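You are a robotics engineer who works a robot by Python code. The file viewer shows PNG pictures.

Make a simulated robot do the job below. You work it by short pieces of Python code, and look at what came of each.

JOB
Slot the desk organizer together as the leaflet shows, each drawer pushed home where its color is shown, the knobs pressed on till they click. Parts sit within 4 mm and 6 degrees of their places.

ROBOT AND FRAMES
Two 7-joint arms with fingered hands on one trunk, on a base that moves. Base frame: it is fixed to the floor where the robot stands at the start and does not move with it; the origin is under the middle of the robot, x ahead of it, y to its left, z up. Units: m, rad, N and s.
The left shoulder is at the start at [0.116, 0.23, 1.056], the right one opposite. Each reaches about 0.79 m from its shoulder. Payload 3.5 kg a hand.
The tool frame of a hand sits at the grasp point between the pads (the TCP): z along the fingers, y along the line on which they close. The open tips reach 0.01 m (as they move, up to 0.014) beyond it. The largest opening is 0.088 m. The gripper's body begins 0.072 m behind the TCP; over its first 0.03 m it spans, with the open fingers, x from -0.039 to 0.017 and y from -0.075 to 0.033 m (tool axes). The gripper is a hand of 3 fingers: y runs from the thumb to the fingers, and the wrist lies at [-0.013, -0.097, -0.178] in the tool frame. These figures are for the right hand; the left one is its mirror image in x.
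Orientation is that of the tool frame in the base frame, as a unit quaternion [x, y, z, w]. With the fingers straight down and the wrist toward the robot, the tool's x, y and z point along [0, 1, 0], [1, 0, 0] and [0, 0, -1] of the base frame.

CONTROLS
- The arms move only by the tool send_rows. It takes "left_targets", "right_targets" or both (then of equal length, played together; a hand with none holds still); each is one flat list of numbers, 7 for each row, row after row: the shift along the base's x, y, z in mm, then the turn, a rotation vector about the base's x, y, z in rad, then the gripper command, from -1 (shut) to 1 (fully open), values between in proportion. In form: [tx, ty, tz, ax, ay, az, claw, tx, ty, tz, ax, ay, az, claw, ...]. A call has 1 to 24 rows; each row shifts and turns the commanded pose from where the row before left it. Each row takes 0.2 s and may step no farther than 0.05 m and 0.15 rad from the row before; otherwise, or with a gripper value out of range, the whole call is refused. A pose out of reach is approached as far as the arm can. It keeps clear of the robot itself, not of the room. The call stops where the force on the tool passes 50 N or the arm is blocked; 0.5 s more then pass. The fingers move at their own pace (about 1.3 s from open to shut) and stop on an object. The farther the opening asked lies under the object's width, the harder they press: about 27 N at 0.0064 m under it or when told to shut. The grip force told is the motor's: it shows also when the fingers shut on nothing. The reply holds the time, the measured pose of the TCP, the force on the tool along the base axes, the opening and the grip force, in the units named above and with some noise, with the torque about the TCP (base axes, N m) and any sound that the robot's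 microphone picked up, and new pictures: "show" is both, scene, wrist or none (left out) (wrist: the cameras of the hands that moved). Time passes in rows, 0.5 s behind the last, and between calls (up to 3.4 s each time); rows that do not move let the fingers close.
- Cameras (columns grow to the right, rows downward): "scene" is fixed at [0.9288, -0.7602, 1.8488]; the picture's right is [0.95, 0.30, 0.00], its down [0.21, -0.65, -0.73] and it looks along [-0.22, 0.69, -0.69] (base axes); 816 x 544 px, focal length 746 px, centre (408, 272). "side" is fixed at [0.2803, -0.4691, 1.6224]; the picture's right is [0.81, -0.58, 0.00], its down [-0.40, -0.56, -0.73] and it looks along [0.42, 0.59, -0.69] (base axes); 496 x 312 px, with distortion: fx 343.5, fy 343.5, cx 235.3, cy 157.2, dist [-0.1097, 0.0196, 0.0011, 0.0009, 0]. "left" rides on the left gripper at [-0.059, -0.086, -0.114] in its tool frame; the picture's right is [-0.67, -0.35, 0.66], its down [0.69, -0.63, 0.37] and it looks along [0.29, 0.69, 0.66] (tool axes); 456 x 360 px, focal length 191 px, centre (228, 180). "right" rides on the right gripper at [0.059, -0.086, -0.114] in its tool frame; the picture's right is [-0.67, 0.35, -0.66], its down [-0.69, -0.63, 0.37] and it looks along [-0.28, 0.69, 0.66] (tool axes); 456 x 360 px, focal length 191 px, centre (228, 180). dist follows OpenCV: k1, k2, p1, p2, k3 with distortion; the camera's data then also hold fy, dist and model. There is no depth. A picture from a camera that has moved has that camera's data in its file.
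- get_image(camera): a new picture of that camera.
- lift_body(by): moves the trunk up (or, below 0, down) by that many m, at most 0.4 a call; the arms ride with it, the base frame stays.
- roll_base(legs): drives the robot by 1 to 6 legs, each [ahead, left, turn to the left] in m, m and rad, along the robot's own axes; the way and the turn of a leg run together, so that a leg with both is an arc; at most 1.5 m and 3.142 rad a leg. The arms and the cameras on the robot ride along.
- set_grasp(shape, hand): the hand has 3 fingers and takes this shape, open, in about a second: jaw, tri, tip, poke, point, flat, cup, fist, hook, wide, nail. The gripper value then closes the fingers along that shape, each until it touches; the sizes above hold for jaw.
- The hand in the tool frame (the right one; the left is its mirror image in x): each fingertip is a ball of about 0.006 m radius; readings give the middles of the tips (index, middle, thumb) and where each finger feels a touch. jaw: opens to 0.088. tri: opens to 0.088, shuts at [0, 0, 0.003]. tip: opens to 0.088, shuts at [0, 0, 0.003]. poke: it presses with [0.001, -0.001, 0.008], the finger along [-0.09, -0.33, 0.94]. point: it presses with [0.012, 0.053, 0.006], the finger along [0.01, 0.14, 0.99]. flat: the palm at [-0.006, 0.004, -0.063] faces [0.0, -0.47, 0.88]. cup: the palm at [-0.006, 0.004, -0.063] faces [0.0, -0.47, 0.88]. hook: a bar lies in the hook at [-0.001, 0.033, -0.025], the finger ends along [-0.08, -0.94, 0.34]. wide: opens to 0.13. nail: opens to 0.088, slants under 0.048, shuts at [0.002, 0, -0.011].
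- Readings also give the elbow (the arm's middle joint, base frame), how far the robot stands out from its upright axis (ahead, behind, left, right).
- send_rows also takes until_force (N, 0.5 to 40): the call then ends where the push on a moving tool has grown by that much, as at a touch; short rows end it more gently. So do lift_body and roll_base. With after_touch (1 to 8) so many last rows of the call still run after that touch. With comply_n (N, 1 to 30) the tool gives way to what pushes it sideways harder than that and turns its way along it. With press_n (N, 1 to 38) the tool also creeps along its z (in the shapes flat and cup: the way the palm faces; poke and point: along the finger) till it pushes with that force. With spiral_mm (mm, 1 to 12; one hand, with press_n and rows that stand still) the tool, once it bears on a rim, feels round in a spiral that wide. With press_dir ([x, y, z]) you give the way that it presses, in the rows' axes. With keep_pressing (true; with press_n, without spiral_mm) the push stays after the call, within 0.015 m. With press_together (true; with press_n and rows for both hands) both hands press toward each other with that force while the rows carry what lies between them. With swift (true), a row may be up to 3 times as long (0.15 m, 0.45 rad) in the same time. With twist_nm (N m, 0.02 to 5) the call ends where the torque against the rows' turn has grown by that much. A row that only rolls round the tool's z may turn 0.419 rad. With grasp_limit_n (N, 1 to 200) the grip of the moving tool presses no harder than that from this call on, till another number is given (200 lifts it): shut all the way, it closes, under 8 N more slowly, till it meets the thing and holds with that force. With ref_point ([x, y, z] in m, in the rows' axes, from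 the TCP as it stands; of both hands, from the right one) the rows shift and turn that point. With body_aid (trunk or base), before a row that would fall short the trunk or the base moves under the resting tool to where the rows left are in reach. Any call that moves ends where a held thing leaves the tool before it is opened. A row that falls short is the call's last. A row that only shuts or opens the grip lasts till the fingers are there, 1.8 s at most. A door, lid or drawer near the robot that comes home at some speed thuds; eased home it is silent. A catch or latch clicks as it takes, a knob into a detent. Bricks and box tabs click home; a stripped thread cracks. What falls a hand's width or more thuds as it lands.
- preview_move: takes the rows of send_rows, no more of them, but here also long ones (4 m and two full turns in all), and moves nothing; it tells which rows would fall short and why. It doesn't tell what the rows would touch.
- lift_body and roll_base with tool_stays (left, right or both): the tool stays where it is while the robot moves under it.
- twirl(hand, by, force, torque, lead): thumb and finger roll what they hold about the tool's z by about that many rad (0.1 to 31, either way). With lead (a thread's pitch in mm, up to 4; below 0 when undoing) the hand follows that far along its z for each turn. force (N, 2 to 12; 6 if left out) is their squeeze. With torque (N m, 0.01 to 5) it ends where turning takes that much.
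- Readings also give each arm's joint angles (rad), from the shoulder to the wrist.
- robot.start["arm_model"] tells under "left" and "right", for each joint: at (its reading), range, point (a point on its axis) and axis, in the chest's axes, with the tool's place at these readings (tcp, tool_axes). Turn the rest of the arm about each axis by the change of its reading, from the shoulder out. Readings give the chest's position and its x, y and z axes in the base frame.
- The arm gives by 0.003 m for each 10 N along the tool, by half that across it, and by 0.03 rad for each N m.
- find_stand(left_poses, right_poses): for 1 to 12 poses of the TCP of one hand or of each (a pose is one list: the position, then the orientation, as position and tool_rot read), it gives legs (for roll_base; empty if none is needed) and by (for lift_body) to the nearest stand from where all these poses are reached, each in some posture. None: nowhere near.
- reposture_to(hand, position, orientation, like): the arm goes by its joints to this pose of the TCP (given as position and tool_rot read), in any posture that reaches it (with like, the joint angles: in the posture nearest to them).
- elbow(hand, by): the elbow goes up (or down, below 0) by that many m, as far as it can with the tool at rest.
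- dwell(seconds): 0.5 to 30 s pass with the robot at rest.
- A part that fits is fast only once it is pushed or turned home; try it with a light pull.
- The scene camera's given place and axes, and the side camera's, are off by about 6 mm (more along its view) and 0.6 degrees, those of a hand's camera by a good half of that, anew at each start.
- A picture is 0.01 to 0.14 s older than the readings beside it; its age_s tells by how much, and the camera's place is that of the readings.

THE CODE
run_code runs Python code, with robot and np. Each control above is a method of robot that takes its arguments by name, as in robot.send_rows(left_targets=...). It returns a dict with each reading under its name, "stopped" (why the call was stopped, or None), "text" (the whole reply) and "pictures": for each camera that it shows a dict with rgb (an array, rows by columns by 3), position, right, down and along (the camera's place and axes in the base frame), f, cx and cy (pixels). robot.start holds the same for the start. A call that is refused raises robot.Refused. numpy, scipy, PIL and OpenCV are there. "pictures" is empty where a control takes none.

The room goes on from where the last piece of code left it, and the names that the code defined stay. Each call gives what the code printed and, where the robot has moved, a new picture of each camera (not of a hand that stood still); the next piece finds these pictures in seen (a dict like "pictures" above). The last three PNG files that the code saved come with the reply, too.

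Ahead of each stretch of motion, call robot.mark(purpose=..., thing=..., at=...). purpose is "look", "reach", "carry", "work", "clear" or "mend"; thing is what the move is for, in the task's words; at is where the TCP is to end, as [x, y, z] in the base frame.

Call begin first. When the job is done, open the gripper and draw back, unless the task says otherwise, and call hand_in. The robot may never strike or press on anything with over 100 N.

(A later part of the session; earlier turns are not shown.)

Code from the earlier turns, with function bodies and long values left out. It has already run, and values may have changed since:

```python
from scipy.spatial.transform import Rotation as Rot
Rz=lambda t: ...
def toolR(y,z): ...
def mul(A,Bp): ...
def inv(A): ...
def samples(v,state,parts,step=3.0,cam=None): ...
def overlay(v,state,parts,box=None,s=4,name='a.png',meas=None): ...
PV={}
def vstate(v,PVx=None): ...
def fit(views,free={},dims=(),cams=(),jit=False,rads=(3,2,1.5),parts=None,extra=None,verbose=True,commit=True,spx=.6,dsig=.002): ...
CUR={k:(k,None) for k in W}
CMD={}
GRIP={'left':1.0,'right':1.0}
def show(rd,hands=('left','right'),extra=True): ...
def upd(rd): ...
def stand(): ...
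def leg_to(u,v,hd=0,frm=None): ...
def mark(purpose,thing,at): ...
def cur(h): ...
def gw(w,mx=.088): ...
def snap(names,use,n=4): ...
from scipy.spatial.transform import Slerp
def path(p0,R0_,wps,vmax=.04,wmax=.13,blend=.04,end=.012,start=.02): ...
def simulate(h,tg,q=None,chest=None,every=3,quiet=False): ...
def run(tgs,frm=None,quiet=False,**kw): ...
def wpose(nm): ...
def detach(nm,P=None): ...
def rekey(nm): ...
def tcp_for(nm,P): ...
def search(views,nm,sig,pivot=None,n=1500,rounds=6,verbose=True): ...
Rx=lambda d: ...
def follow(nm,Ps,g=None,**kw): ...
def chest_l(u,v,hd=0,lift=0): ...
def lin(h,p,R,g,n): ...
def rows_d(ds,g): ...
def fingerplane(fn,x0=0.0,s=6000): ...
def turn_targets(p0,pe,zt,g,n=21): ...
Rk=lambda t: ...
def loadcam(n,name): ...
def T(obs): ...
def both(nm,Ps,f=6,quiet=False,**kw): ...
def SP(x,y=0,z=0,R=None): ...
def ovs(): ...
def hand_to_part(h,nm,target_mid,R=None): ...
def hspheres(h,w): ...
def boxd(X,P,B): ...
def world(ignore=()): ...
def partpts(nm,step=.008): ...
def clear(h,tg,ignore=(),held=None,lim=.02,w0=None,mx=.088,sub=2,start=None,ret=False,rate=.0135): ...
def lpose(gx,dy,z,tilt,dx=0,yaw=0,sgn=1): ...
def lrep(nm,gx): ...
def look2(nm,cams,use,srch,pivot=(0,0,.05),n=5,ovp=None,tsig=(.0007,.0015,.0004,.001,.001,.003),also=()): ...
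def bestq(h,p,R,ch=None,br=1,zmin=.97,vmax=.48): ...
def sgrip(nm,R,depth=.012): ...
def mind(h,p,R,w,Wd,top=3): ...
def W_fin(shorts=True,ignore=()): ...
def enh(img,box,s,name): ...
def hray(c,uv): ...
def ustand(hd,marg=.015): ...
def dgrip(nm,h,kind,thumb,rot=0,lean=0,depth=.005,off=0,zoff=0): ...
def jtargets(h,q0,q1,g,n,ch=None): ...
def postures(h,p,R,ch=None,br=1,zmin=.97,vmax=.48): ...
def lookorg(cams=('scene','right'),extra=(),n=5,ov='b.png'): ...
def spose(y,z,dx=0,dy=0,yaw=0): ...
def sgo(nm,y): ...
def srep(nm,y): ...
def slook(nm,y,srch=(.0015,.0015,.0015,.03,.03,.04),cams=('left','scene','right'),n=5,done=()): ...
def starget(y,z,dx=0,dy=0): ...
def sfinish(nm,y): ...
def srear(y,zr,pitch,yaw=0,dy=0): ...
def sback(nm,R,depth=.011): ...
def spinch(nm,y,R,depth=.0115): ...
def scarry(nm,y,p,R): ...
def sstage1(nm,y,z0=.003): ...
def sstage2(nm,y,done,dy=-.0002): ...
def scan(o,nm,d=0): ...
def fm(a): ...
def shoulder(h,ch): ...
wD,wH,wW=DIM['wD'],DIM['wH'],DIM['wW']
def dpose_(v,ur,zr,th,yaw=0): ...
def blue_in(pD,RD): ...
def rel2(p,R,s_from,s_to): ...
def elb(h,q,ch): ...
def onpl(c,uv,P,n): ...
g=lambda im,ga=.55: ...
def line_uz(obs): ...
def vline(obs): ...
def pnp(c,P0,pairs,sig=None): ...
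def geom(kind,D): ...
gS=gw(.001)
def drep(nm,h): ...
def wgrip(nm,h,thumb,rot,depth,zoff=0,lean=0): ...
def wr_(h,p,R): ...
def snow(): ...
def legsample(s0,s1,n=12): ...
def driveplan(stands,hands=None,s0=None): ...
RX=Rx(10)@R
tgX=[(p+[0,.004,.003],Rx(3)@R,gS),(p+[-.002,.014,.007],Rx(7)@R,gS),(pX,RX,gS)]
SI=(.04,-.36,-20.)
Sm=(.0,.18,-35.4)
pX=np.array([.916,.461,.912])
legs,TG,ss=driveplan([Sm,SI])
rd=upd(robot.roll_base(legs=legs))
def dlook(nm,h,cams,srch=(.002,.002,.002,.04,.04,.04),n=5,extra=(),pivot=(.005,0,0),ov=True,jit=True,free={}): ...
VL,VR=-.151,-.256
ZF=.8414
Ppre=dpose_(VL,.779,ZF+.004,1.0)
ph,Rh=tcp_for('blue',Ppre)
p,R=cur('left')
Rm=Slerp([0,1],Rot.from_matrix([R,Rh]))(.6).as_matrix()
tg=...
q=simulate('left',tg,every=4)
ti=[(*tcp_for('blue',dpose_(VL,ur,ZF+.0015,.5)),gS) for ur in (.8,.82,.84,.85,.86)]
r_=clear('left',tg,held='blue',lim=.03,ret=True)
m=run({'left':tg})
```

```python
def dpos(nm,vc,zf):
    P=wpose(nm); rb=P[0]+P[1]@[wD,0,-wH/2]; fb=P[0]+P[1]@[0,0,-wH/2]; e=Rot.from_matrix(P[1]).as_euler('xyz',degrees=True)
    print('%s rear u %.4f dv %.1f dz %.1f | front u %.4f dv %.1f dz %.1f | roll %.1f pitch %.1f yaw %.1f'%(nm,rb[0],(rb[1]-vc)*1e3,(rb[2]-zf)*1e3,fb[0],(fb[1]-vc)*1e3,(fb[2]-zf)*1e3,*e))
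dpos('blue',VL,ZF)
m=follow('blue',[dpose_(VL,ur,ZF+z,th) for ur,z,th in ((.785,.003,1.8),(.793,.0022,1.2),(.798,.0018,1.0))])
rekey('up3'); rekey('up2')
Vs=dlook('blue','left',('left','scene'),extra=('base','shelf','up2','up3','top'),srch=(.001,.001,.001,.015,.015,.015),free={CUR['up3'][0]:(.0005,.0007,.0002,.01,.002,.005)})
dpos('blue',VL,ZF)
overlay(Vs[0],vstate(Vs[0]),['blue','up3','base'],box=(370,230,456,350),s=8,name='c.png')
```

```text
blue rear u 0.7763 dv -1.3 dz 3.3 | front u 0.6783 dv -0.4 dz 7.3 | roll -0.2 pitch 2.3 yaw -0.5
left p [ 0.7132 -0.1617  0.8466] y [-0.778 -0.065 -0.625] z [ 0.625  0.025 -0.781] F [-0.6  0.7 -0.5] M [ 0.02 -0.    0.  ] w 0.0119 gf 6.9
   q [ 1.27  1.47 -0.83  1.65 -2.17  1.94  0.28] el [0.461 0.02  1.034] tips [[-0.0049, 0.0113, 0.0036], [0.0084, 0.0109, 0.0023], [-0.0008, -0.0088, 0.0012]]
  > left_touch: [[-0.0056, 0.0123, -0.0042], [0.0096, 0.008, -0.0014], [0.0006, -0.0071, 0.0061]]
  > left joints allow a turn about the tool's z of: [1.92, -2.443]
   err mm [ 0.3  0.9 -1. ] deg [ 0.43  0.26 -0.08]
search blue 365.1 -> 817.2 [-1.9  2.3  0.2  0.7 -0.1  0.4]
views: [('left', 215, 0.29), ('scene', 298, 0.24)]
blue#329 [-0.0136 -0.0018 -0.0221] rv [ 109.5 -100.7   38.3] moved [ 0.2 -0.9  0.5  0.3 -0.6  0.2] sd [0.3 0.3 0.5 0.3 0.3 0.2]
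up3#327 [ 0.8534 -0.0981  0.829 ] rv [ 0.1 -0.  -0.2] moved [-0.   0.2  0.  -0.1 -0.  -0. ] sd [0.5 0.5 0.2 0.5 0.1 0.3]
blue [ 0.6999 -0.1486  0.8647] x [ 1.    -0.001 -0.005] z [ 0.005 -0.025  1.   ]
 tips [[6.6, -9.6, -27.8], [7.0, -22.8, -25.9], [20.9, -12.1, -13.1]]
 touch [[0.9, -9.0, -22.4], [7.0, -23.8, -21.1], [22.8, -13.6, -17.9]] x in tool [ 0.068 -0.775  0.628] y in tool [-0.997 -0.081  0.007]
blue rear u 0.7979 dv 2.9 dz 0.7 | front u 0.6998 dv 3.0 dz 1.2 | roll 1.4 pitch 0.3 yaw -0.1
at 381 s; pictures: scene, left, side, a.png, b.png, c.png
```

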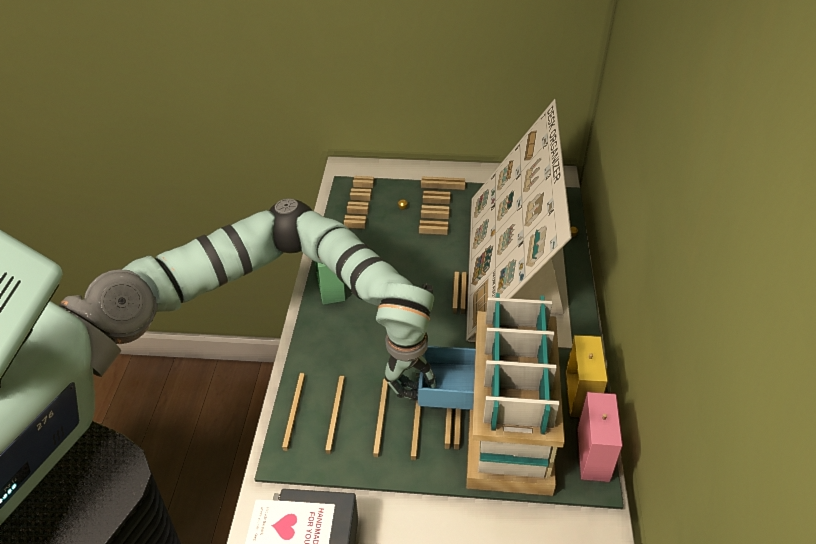

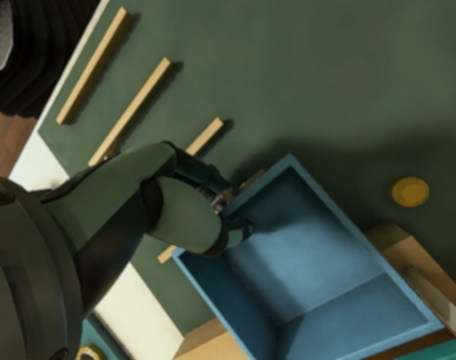

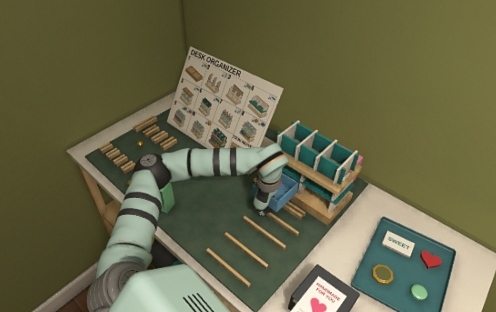

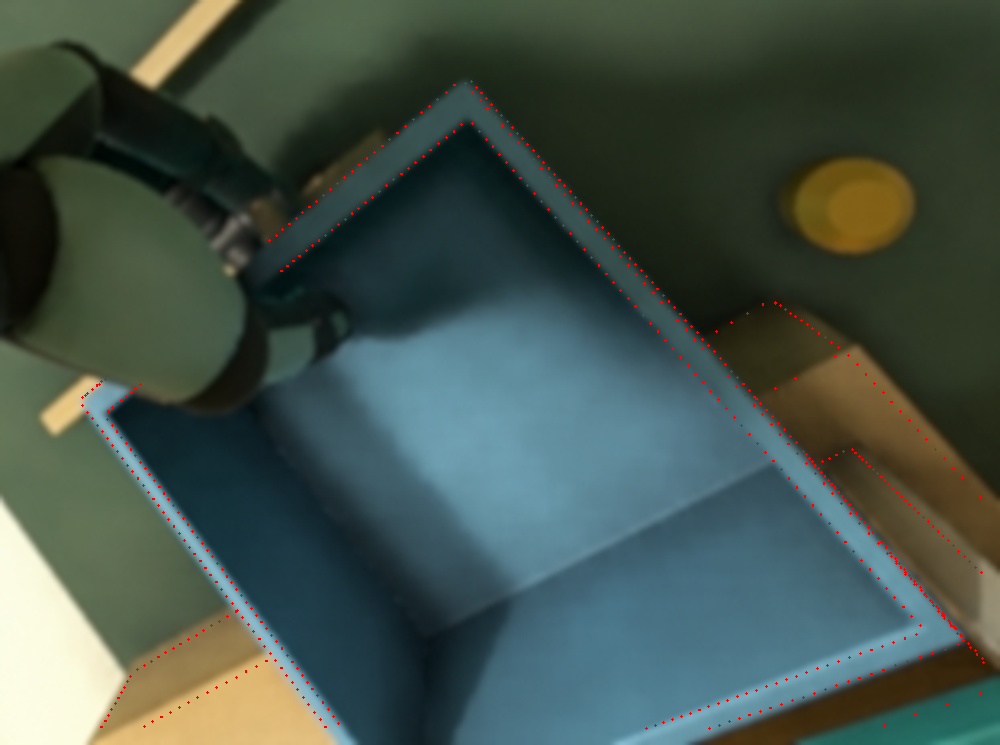

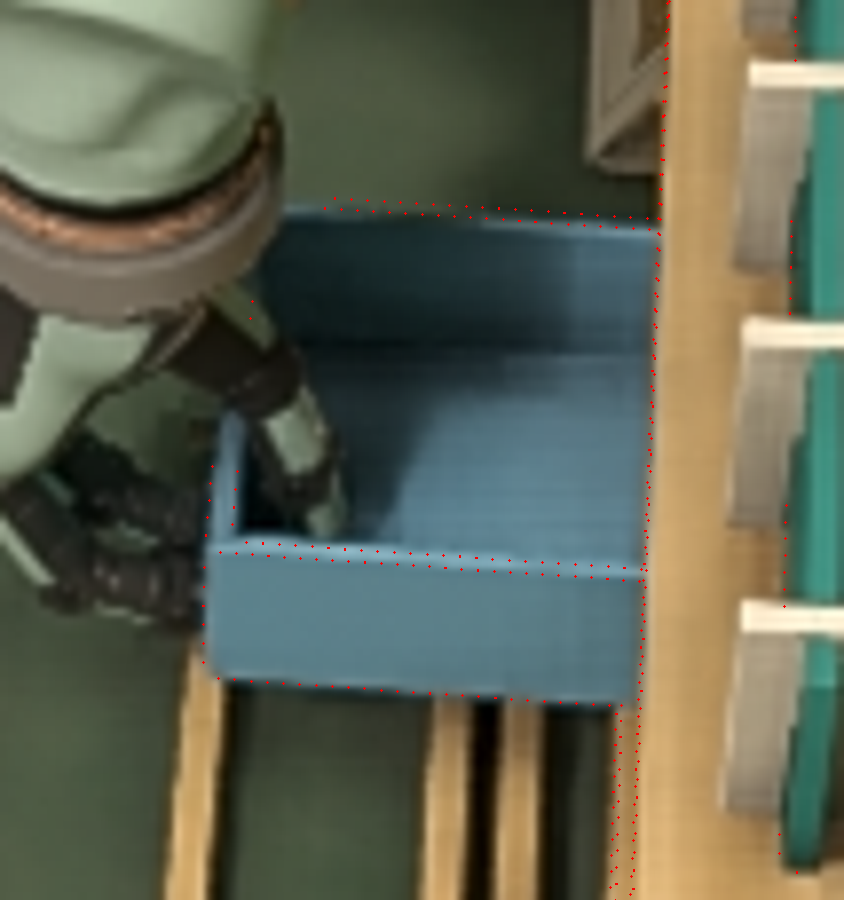

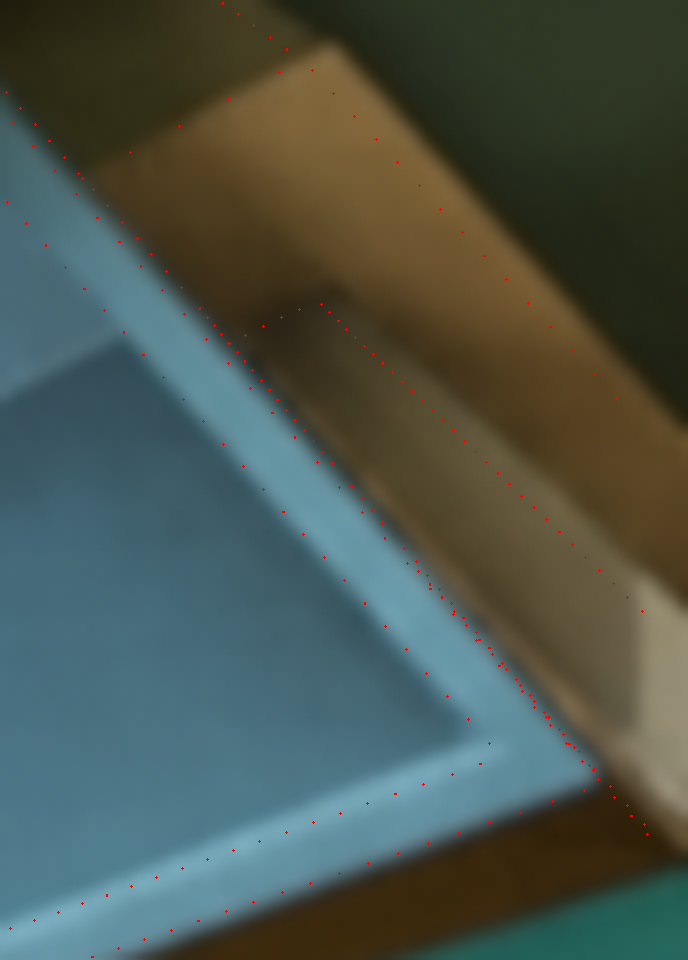

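```python
ORG=('base','shelf','up1','up2','up3','back','top')
def relfit(v,nm,org=('base','up3','up2','shelf'),srch=(.001,.001,.001,.01,.01,.01),key='base'):
    """pose of nm relative to the organizer, from one view; result expressed in the nominal organizer's frame"""
    sv={k:PV[CUR[k][0]] for k in org}; svn=PV[CUR[nm][0]]
    search([v],nm,srch,pivot=(.05,0,0),verbose=False); fit([v],{CUR[nm][0]:(.001,.001,.001,.01,.01,.01)},parts=[nm],rads=(2,1.5,1.2),jit=False,verbose=False)
    search([v],key,(.0015,.0015,.001,.002,.002,.002),verbose=False); D=mul(PV[CUR[key][0]],inv(sv[key]))
    for k in org: PV[CUR[k][0]]=mul(D,sv[k])
    fit([v],{CUR[k][0]:(.0007,.0007,.0005,.003,.002,.002) for k in org},rads=(2,1.5),jit=False,verbose=False)
    out={k:mul(sv[k],mul(inv(PV[CUR[k][0]]),wpose(nm))) for k in org}
    return out,sv
out,sv=relfit(Vs[0],'blue')
overlay(Vs[0],vstate(Vs[0]),['blue','up3','base'],box=(370,230,456,350),s=8,name='a.png')
for k in sv: PV[CUR[k][0]]=sv[k]
for k,P in out.items():
    rb=P[0]+P[1]@[wD,0,-wH/2]; rt=P[0]+P[1]@[wD,0,wH/2]; print(k,rb.round(4),rt.round(4),Rot.from_matrix(P[1]).as_euler('xyz',degrees=True).round(1))
dpos('blue',VL,ZF)
```

```text
base [ 0.8001 -0.1503  0.841 ] [ 0.8    -0.151   0.8851] [ 0.8 -0.1  0.2]
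up3 [ 0.8003 -0.15    0.8408] [ 0.8002 -0.1508  0.885 ] [ 1.  -0.1  0.1]
up2 [ 0.8003 -0.1501  0.8408] [ 0.8002 -0.1509  0.885 ] [ 1.  -0.1  0.1]
shelf [ 0.8003 -0.1501  0.8408] [ 0.8002 -0.1509  0.885 ] [ 1.  -0.1  0.1]
blue rear u 0.7982 dv 2.6 dz 1.0 | front u 0.7001 dv 2.8 dz 0.8 | roll 1.2 pitch -0.1 yaw -0.1
at 381 s; pictures: a.png
```

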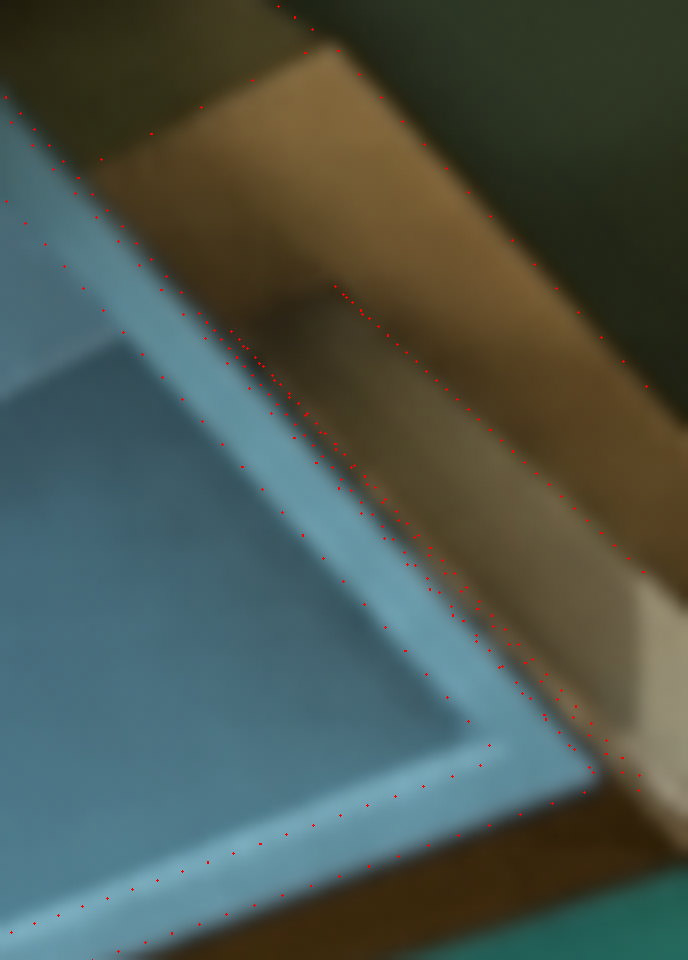

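```python
p,R=CMD['left']; R2=Rx(-.6)@R
ds=(.003,.006,.009,.013,.018,.023,.028,.033,.038,.044)
tg=[(p+[d,-.0004,.0007],R2,gS) for d in ds]
mark('carry','blue drawer',tg[-1][0])
m=run({'left':tg},until_force=3.5)
Vs=dlook('blue','left',('left','scene'),extra=('base','shelf','up2','up3','top'),srch=(.001,.001,.001,.015,.015,.015))
dpos('blue',VL,ZF)
```

```text
left p [ 0.7577 -0.1618  0.8489] y [-0.773 -0.077 -0.63 ] z [ 0.631  0.014 -0.776] F [-0.   0.4 -0.8] M [0.02 0.03 0.04] w 0.012 gf 6.8
   q [ 1.37  1.37 -0.89  1.42 -2.21  1.96  0.14] el [ 0.482 -0.003  1.028] tips [[-0.0049, 0.0113, 0.0036], [0.0084, 0.0109, 0.0023], [-0.0008, -0.0088, 0.0012]]
  > left_touch: [[-0.0058, 0.0116, -0.0035], [0.009, 0.0095, -0.0009], [0.0002, -0.0053, 0.0052]]
  > left joints allow a turn about the tool's z of: [2.094, -2.443]
   err mm [0.8 1.2 0.6] deg [ 0.09 -0.21  0.05]
search blue 367.3 -> 429.4 [ 0.8  0.8  0.1 -1.2  0.8 -0.1]
views: [('left', 212, 0.2), ('scene', 289, 0.25)]
blue#330 [-0.0123 -0.0015 -0.0221] rv [108.9 -99.8  38.2] moved [ 0.5 -0.6 -0.5  0.  -0.4  0.1] sd [0.3 0.3 0.5 0.5 0.5 0.4]
blue [ 0.744  -0.1498  0.8665] x [ 1.    -0.006 -0.01 ] z [0.01  0.003 1.   ]
 tips [[7.2, -7.8, -27.7], [7.7, -21.1, -26.0], [21.4, -10.4, -12.9]]
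 touch [[2.4, -7.1, -22.5], [6.7, -21.6, -22.6], [21.3, -11.6, -18.1]] x in tool [ 0.074 -0.766  0.639] y in tool [-0.997 -0.079  0.02 ]
blue rear u 0.8420 dv 0.6 dz 2.1 | front u 0.7438 dv 1.2 dz 3.1 | roll -0.1 pitch 0.6 yaw -0.3
at 383 s; pictures: scene, left, side, a.png, b.png
```

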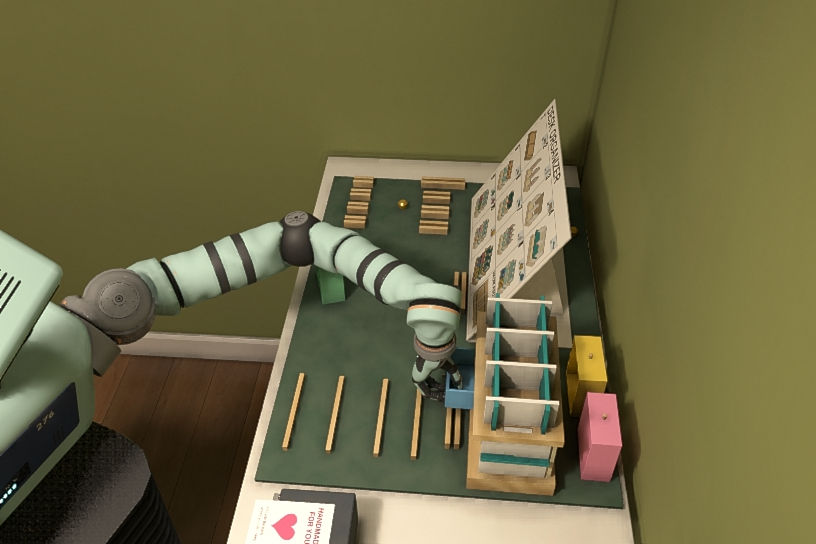

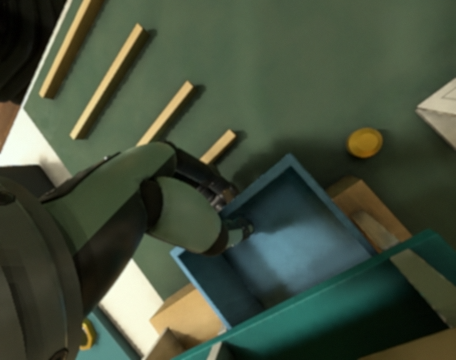

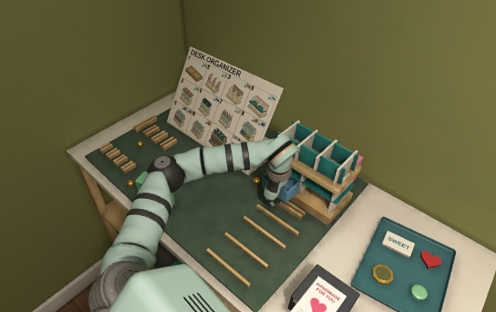

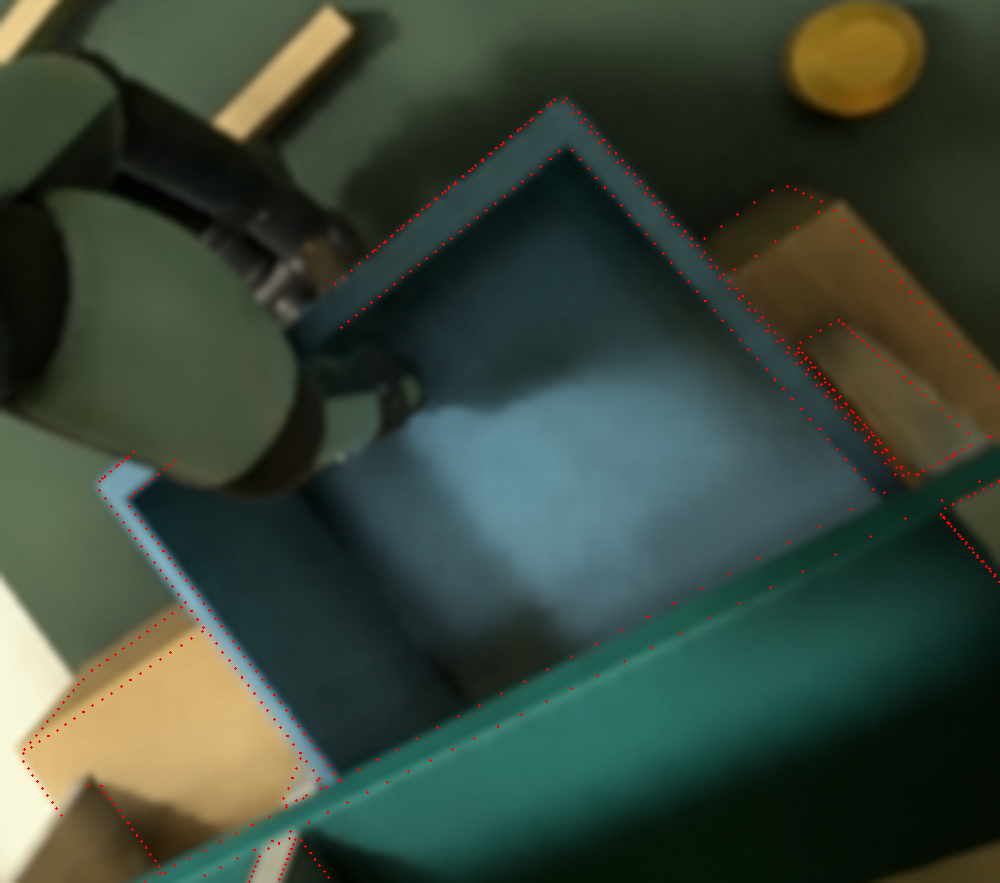

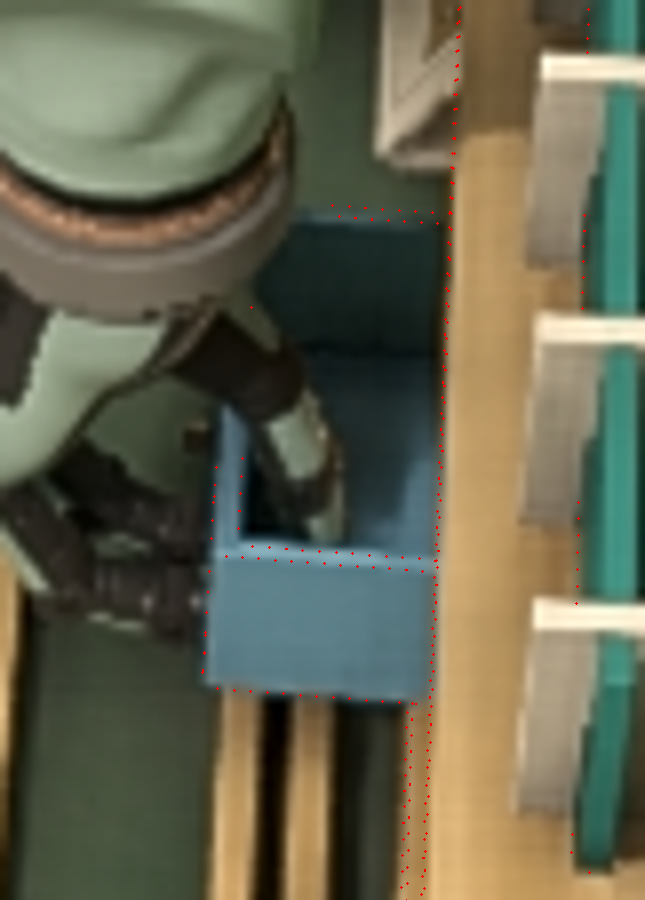

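```python
def RP(t,yaw=0):   # thumb up, fingers pointing at the organizer; t = tilt from straight down
    a=np.radians(t); return Rz(np.radians(yaw))@toolR((-np.cos(a),0,-np.sin(a)),(np.sin(a),0,-np.cos(a)))
p,R=CMD['left']
detach('blue',dpose_(VL,.8425,ZF,0))
g50=gw(.05); g0=gw(.0005)
tg=[(p+[0,0,.0005],R,gw(.028)),(p+[0,0,.004],R,gw(.042)),(p+[-.002,-.001,.009],R,g50),(p+[-.006,-.003,.018],RP(44,3),g50),(p+[-.012,-.004,.028],RP(51,2),g50),(p+[-.024,-.005,.030],RP(58,1),g50),
    (np.array([.722,-.167,.876]),RP(64),gw(.03)),(np.array([.722,-.167,.872]),RP(67),g0),(np.array([.725,-.167,.870]),RP(67),g0),(np.array([.729,-.167,.870]),RP(67),g0)]
for i in range(1,len(tg)+1):
    r_=clear('left',tg[i-1:i],start=tg[i-2][:2] if i>1 else None,w0=(.015,.028,.041,.05,.05,.05,.05,.037,.024,.011)[i-1],ret=True,lim=.012); print(i,{k:(round(v[0]*1e3,1),v[1]) for k,v in r_.items()})
pe=np.array([.8,-.167,.870]); print(fm(mind('left',pe,RP(67),.001,world(('blue',)),4)))
q=simulate('left',tg+lin('left',pe,RP(67),g0,4)[-1:],every=3)
```

```text
1 {'blue': (np.float64(-2.4), 'mid'), 'holdB': (np.float64(4.5), 'idx')}
2 {'blue': (np.float64(1.6), 'mid'), 'holdB': (np.float64(5.5), 'mid')}
3 {'blue': (np.float64(5.2), 'mid'), 'holdB': (np.float64(9.8), 'mid')}
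4 {'blue': (np.float64(5.8), 'mid')}
5 {'blue': (np.float64(8.3), 'mid')}
6 {'blue': (np.float64(11.1), 'thumb')}
7 {'blue': (np.float64(7.7), 'thumb')}
8 {'blue': (np.float64(6.1), 'thumb')}
9 {'blue': (np.float64(5.7), 'thumb')}
10 {'blue': (np.float64(3.6), 'thumb')}
[(-2.1, 'shelf', 'thumb'), (9.2, 'base', 'mid'), (17.2, 'up2', 'mid'), (22.8, 'holdB', 'idx')]
0 ok [ 0.757 -0.163  0.849] q [ 1.37  1.35 -0.9   1.4  -2.21  1.96  0.14] el [ 0.49 -0.01  1.02] wr [ 0.72 -0.17  1.05]
3 ok [ 0.751 -0.166  0.866] q [ 1.37  1.4  -0.88  1.53 -2.26  1.94  0.22] el [0.48 0.   1.03] wr [ 0.7  -0.18  1.06]
6 ok [ 0.722 -0.167  0.876] q [ 1.1   1.59 -0.71  1.97 -2.37  1.59  0.61] el [0.43 0.05 1.04] wr [ 0.6  -0.18  1.04]
9 ok [ 0.729 -0.167  0.87 ] q [ 1.06  1.58 -0.71  1.98 -2.42  1.53  0.66] el [0.43 0.05 1.04] wr [ 0.6  -0.18  1.03]
10 ok [ 0.8   -0.167  0.87 ] q [ 1.19  1.41 -0.77  1.65 -2.44  1.54  0.46] el [0.47 0.02 1.01] wr [ 0.67 -0.18  1.03]
at 383 s; pictures: none, as the robot has not moved
```

```python
tg=tg[:7]+[(np.array([.722,-.167,.871]),RP(68),g0),(np.array([.725,-.167,.868]),RP(68),g0),(np.array([.729,-.167,.868]),RP(68),g0)]
mark('reach','blue drawer',tg[-1][0])
m=run({'left':tg})
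Vs=dlook('blue','left',('left','scene'),extra=('base','shelf','up2','up3','top'),srch=(.002,.001,.0005,.005,.01,.01))
dpos('blue',VL,ZF)
```

```text
left p [ 0.7268 -0.1679  0.8694] y [-0.374 -0.004 -0.928] z [ 0.928 -0.007 -0.373] F [-0.4  0.1 -0.5] M [-0.08  0.02  0.03] w 0.0235 gf 0.1
   q [ 1.04  1.61 -0.7   2.01 -2.42  1.5   0.7 ] el [0.427 0.055 1.043] tips [[-0.0048, 0.015, 0.0025], [0.0086, 0.0167, 0.0032], [-0.0004, -0.0216, 0.0028]]
  > left_touch: [-, -, [0.0003, -0.0183, 0.0068]]
  > left joints allow a turn about the tool's z of: [0.698, -3.316]
   err mm [-2.2 -0.9  1.4] deg [-0.34 -0.07 -0.27]
search blue 281.6 -> 383.3 [-4.1 -1.3 -0.9  0.   0.2  1.9]
views: [('left', 337, 0.45), ('scene', 291, 0.25)]
blue#332 [ 0.7396 -0.1536  0.863 ] rv [1.5 0.8 2.1] moved [-0.7 -1.1  0.5  1.5  0.6  0.2] sd [0.3 0.2 0.3 0.5 0.4 0.4]
blue [ 0.7396 -0.1536  0.863 ] x [ 0.999  0.036 -0.014] z [ 0.015 -0.027  1.   ]
 tips [[-16.3, -9.3, -8.5], [-16.8, -22.7, -9.9], [-3.0, -13.1, 25.7]]
 touch [None, None, [-0.5, -14.1, 21.2]] x in tool [-0.041 -0.36   0.932] y in tool [-0.999 -0.016 -0.05 ]
blue rear u 0.8374 dv 1.6 dz -1.8 | front u 0.7393 dv -2.0 dz -0.4 | roll 1.6 pitch 0.8 yaw 2.1
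at 387 s; pictures: scene, left, side, a.png, b.png
```

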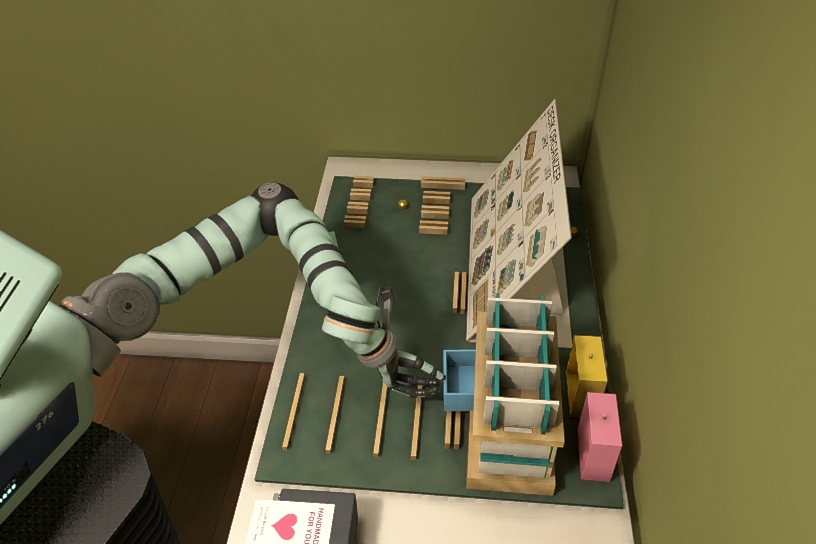

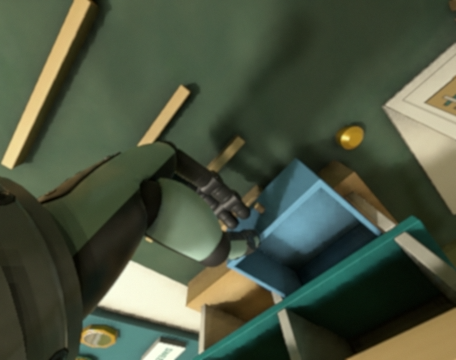

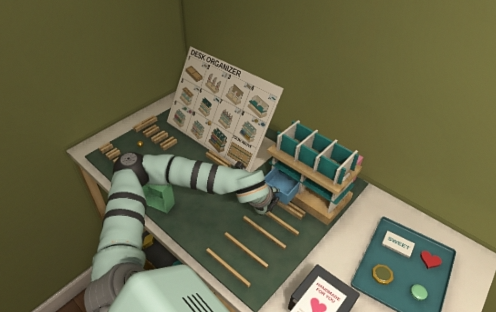

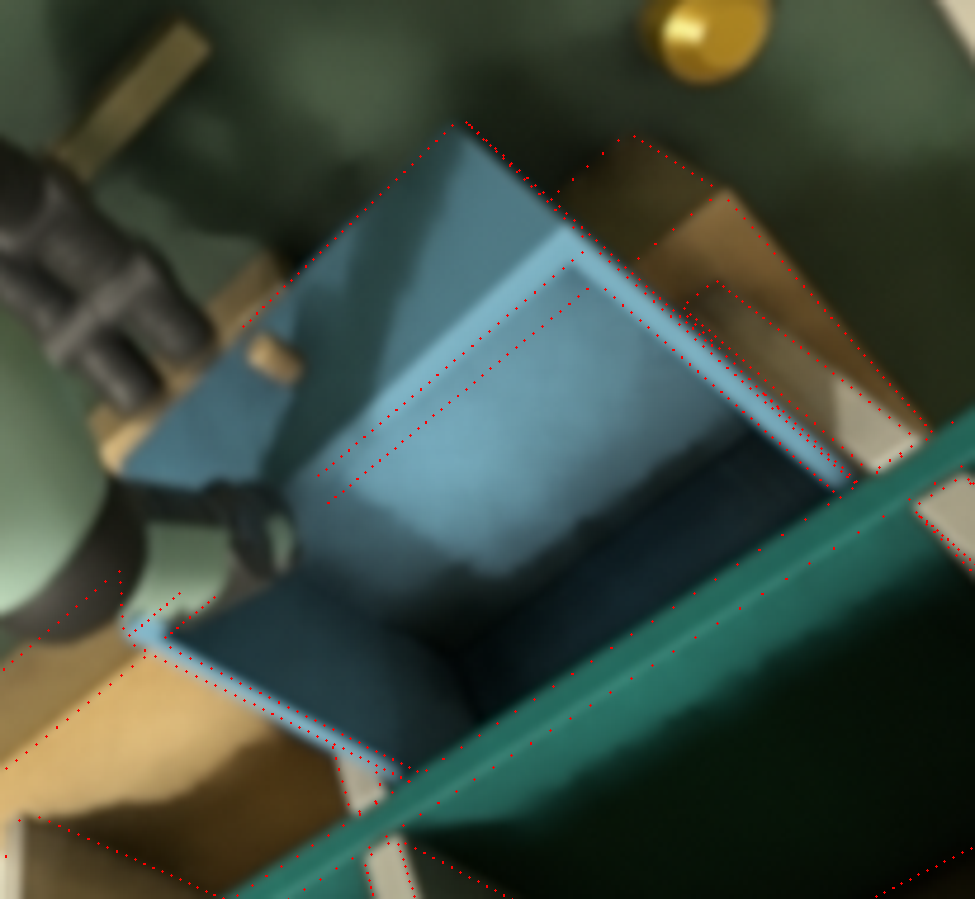

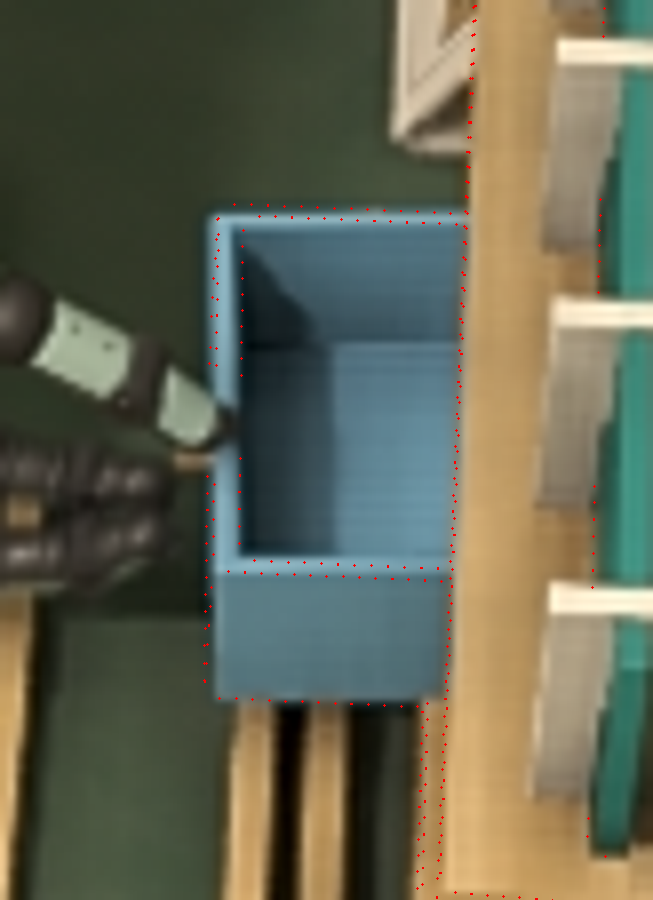

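```python
R=RP(68)
tg=[(np.array([.727,-.167,.870]),R,gw(.032)),(np.array([.718,-.167,.870]),R,gw(.032)),(np.array([.714,-.167,.868]),R,g0),(np.array([.714,-.167,.866]),R,g0),(np.array([.715,-.167,.866]),R,g0)]
clear('left',tg,ignore=('blue',),lim=.02)
mark('mend','blue drawer',tg[-1][0])
m=run({'left':tg})
Vs=dlook('blue','left',('left','scene'),extra=('base','shelf','up2','up3','top'),srch=(.002,.001,.002,.005,.04,.02),pivot=(.05,0,-.022))
dpos('blue',VL,ZF)
```

```text
left clear: rails 16.9(idx@1)
left p [ 0.7154 -0.1668  0.8643] y [-0.377  0.004 -0.926] z [ 0.926 -0.003 -0.377] F [-0.1  0.4  0. ] M [-0.03 -0.03 -0.02] w 0.0 gf 7.5
   q [ 1.02  1.63 -0.7   2.06 -2.44  1.5   0.74] el [0.423 0.061 1.04 ] tips [[-0.0043, 0.0025, 0.0038], [0.0088, 0.0031, 0.0038], [-0.0004, -0.0067, 0.003]]
  > left joints allow a turn about the tool's z of: [0.524, -1.047]
   err mm [ 0.4  0.2 -1.7] deg [ 0.15  0.13 -0.24]
search blue 411.7 -> 613.9 [ 3.2  0.7 -0.5 -0.7 -0.2  0.2]
views: [('left', 419, 0.34), ('scene', 295, 0.25)]
blue#333 [ 0.7431 -0.1542  0.863 ] rv [ 0.5 -0.8  3. ] moved [ 0.4 -1.4  0.6 -0.3 -1.5  0.8] sd [0.3 0.3 0.3 0.4 0.3 0.4]
blue [ 0.7431 -0.1542  0.863 ] x [0.998 0.053 0.014] z [-0.014 -0.009  1.   ]
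 tips [[-25.6, -7.0, -2.0], [-26.6, -20.1, -2.5], [-22.9, -11.0, 6.8]]
 touch [None, None, [-15.0, -12.1, 16.0]] x in tool [-0.057 -0.389  0.919] y in tool [-0.998  0.017 -0.055]
blue rear u 0.8415 dv 2.2 dz 0.9 | front u 0.7434 dv -3.0 dz -0.5 | roll 0.5 pitch -0.8 yaw 3.0
at 388 s; pictures: scene, left, side, a.png, b.png
```

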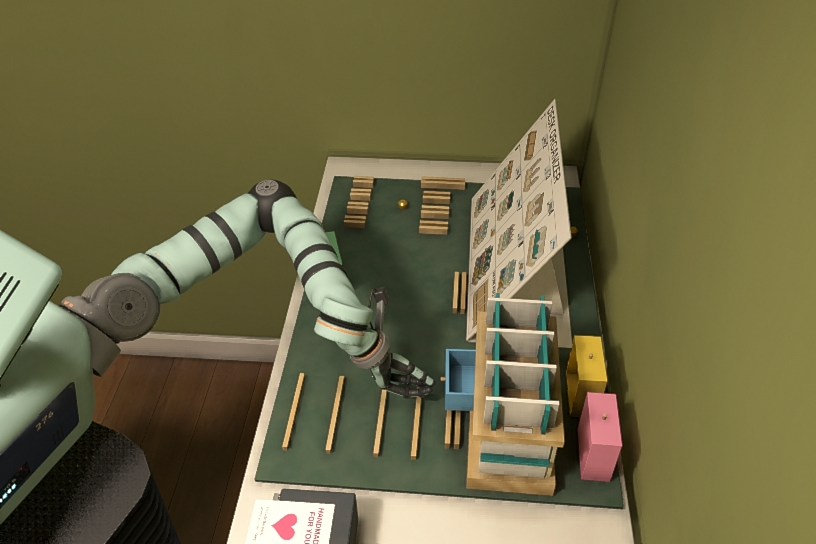

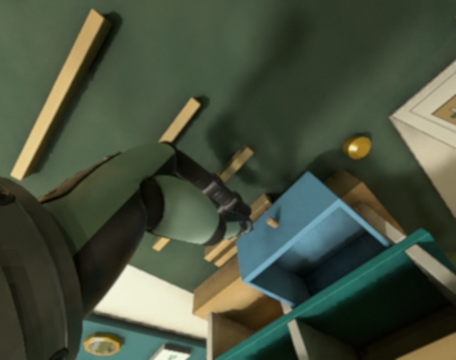

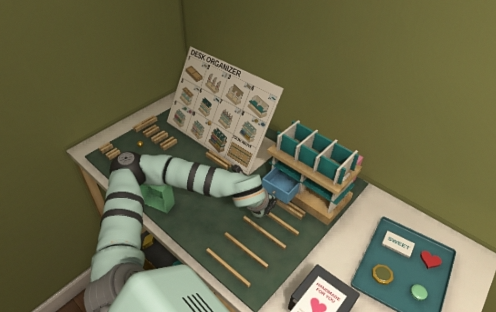

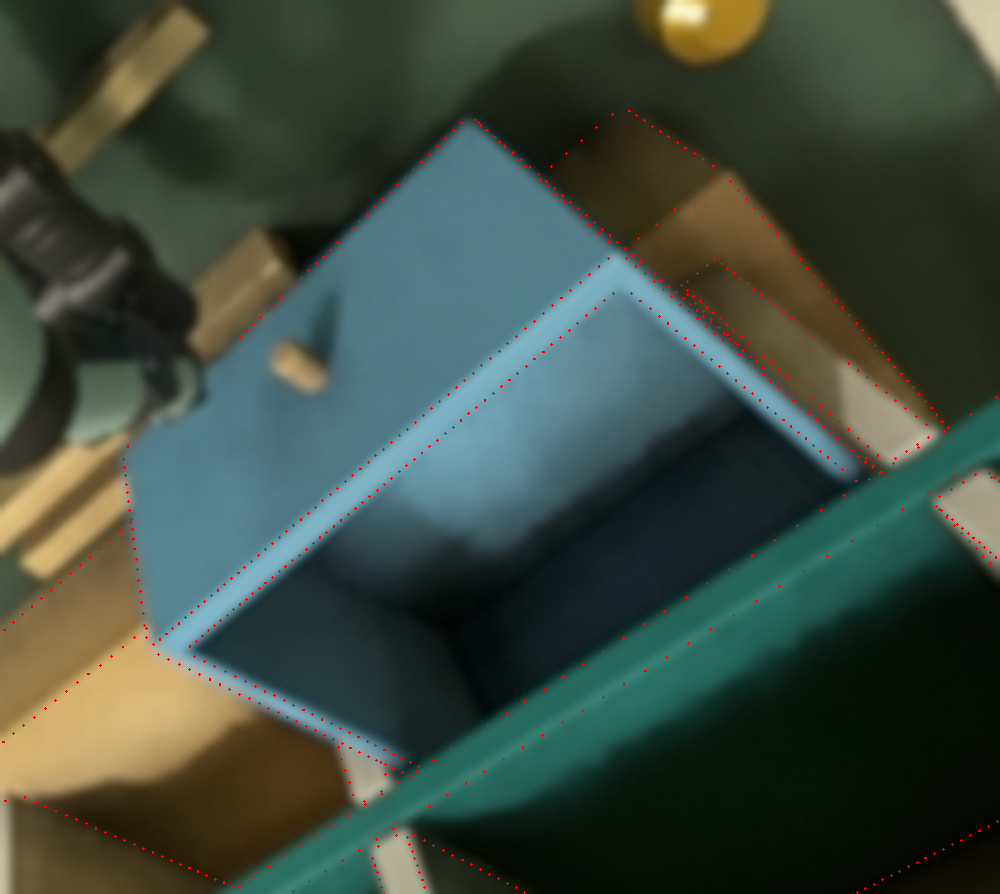

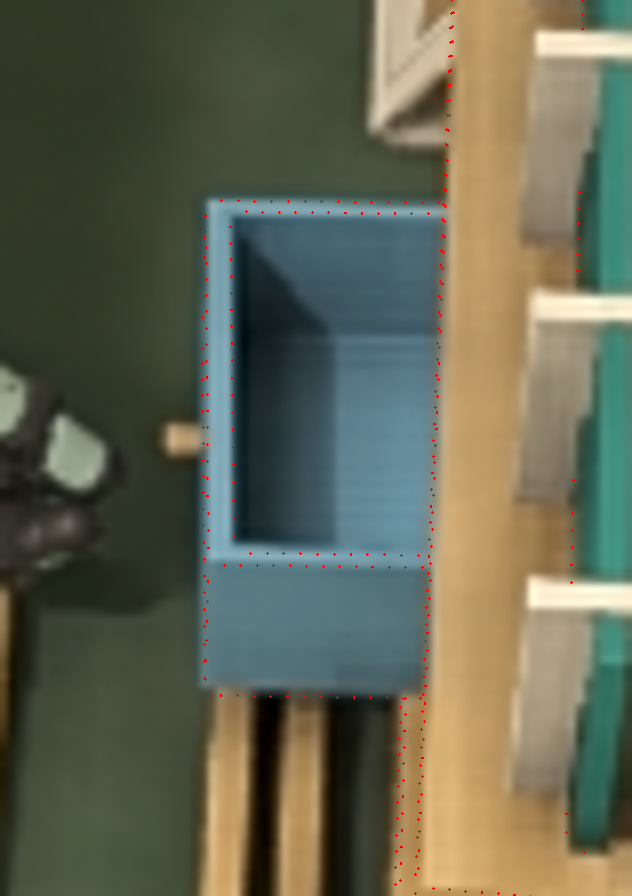

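```python
R=RP(68)
tg=[(np.array([.722,-.170,.868]),R,g0)]+[(np.array([u,-.170+.002*min(1,(u-.73)/.06),.868]),R,g0) for u in (.73,.74,.755,.77,.782,.790,.794,.798,.802)]
mark('work','blue drawer',(.796,-.168,.868))
m=run({'left':tg},until_force=3)
detach('blue',dpose_(VL,cur('left')[0][0]+.012+wD,ZF,0))
Vs=dlook('blue','left',('left','scene'),extra=('base','shelf','up2','up3','top'),srch=(.002,.001,.0005,.005,.005,.01))
dpos('blue',VL,ZF); print(m['text'][-300:])
```

```text
STOPPED: stopped in row 10 (left hand): the force on the tool changed by as much as was asked; the commanded pose now lies on the row's line, as far along as the tool got
left p [ 0.795  -0.1695  0.867 ] y [-0.377  0.    -0.926] z [ 0.926  0.006 -0.377] F [-1.1  0.5  0.7] M [-0.02  0.02 -0.02] w 0.0 gf 6.8
   q [ 1.17  1.44 -0.76  1.71 -2.46  1.53  0.51] el [0.462 0.025 1.015] tips [[-0.0043, 0.0025, 0.0038], [0.0093, 0.0011, 0.0032], [0.0006, -0.0033, 0.0022]]
  > left joints allow a turn about the tool's z of: [1.571, -3.316]
  > stopped in row 10 (left hand): the force on the tool changed by as much as was asked; the commanded pose now lies on the row's line, as far along as the tool got
   err mm [-7.  -1.5 -1. ] deg [0.15 0.13 0.34]
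search blue 46.5 -> 63.2 [-1.6  2.   0.3  0.1 -0.1 -0.7]
views: [('left', 373, 0.33), ('scene', 276, 0.26)]
blue#335 [ 0.8056 -0.1493  0.864 ] rv [ 0.1 -0.4 -0.8] moved [ 0.2 -0.4  0.3  0.  -0.4 -0.1] sd [0.7 0.9 1.  0.9 0.5 0.7]
blue [ 0.8056 -0.1493  0.864 ] x [ 1.    -0.014  0.008] z [-0.008 -0.002  1.   ]
 tips [[-7.8, -16.0, -0.7], [-7.6, -29.6, 0.8], [-7.0, -20.9, 5.3]]
 touch [None, None, [3.0, -20.4, 17.4]] x in tool [ 0.02  -0.384  0.923] y in tool [-1.    -0.007  0.019]
blue rear u 0.9040 dv 0.3 dz 1.3 | front u 0.8058 dv 1.7 dz 0.6 | roll 0.1 pitch -0.4 yaw -0.8
562]
chest position: [0.1772, -0.3501, 1.0226]
chest axes: [[0.9424, -0.1305, -0.308], [0.137, 0.9906, -0.0002], [0.3051, -0.042, 0.9514]]
stopped in row 10 (left hand): the force on the tool changed by as much as was asked; the commanded pose now lies on the row's line, as far along as the tool got
at 392 s; pictures: scene, left, side, a.png
```

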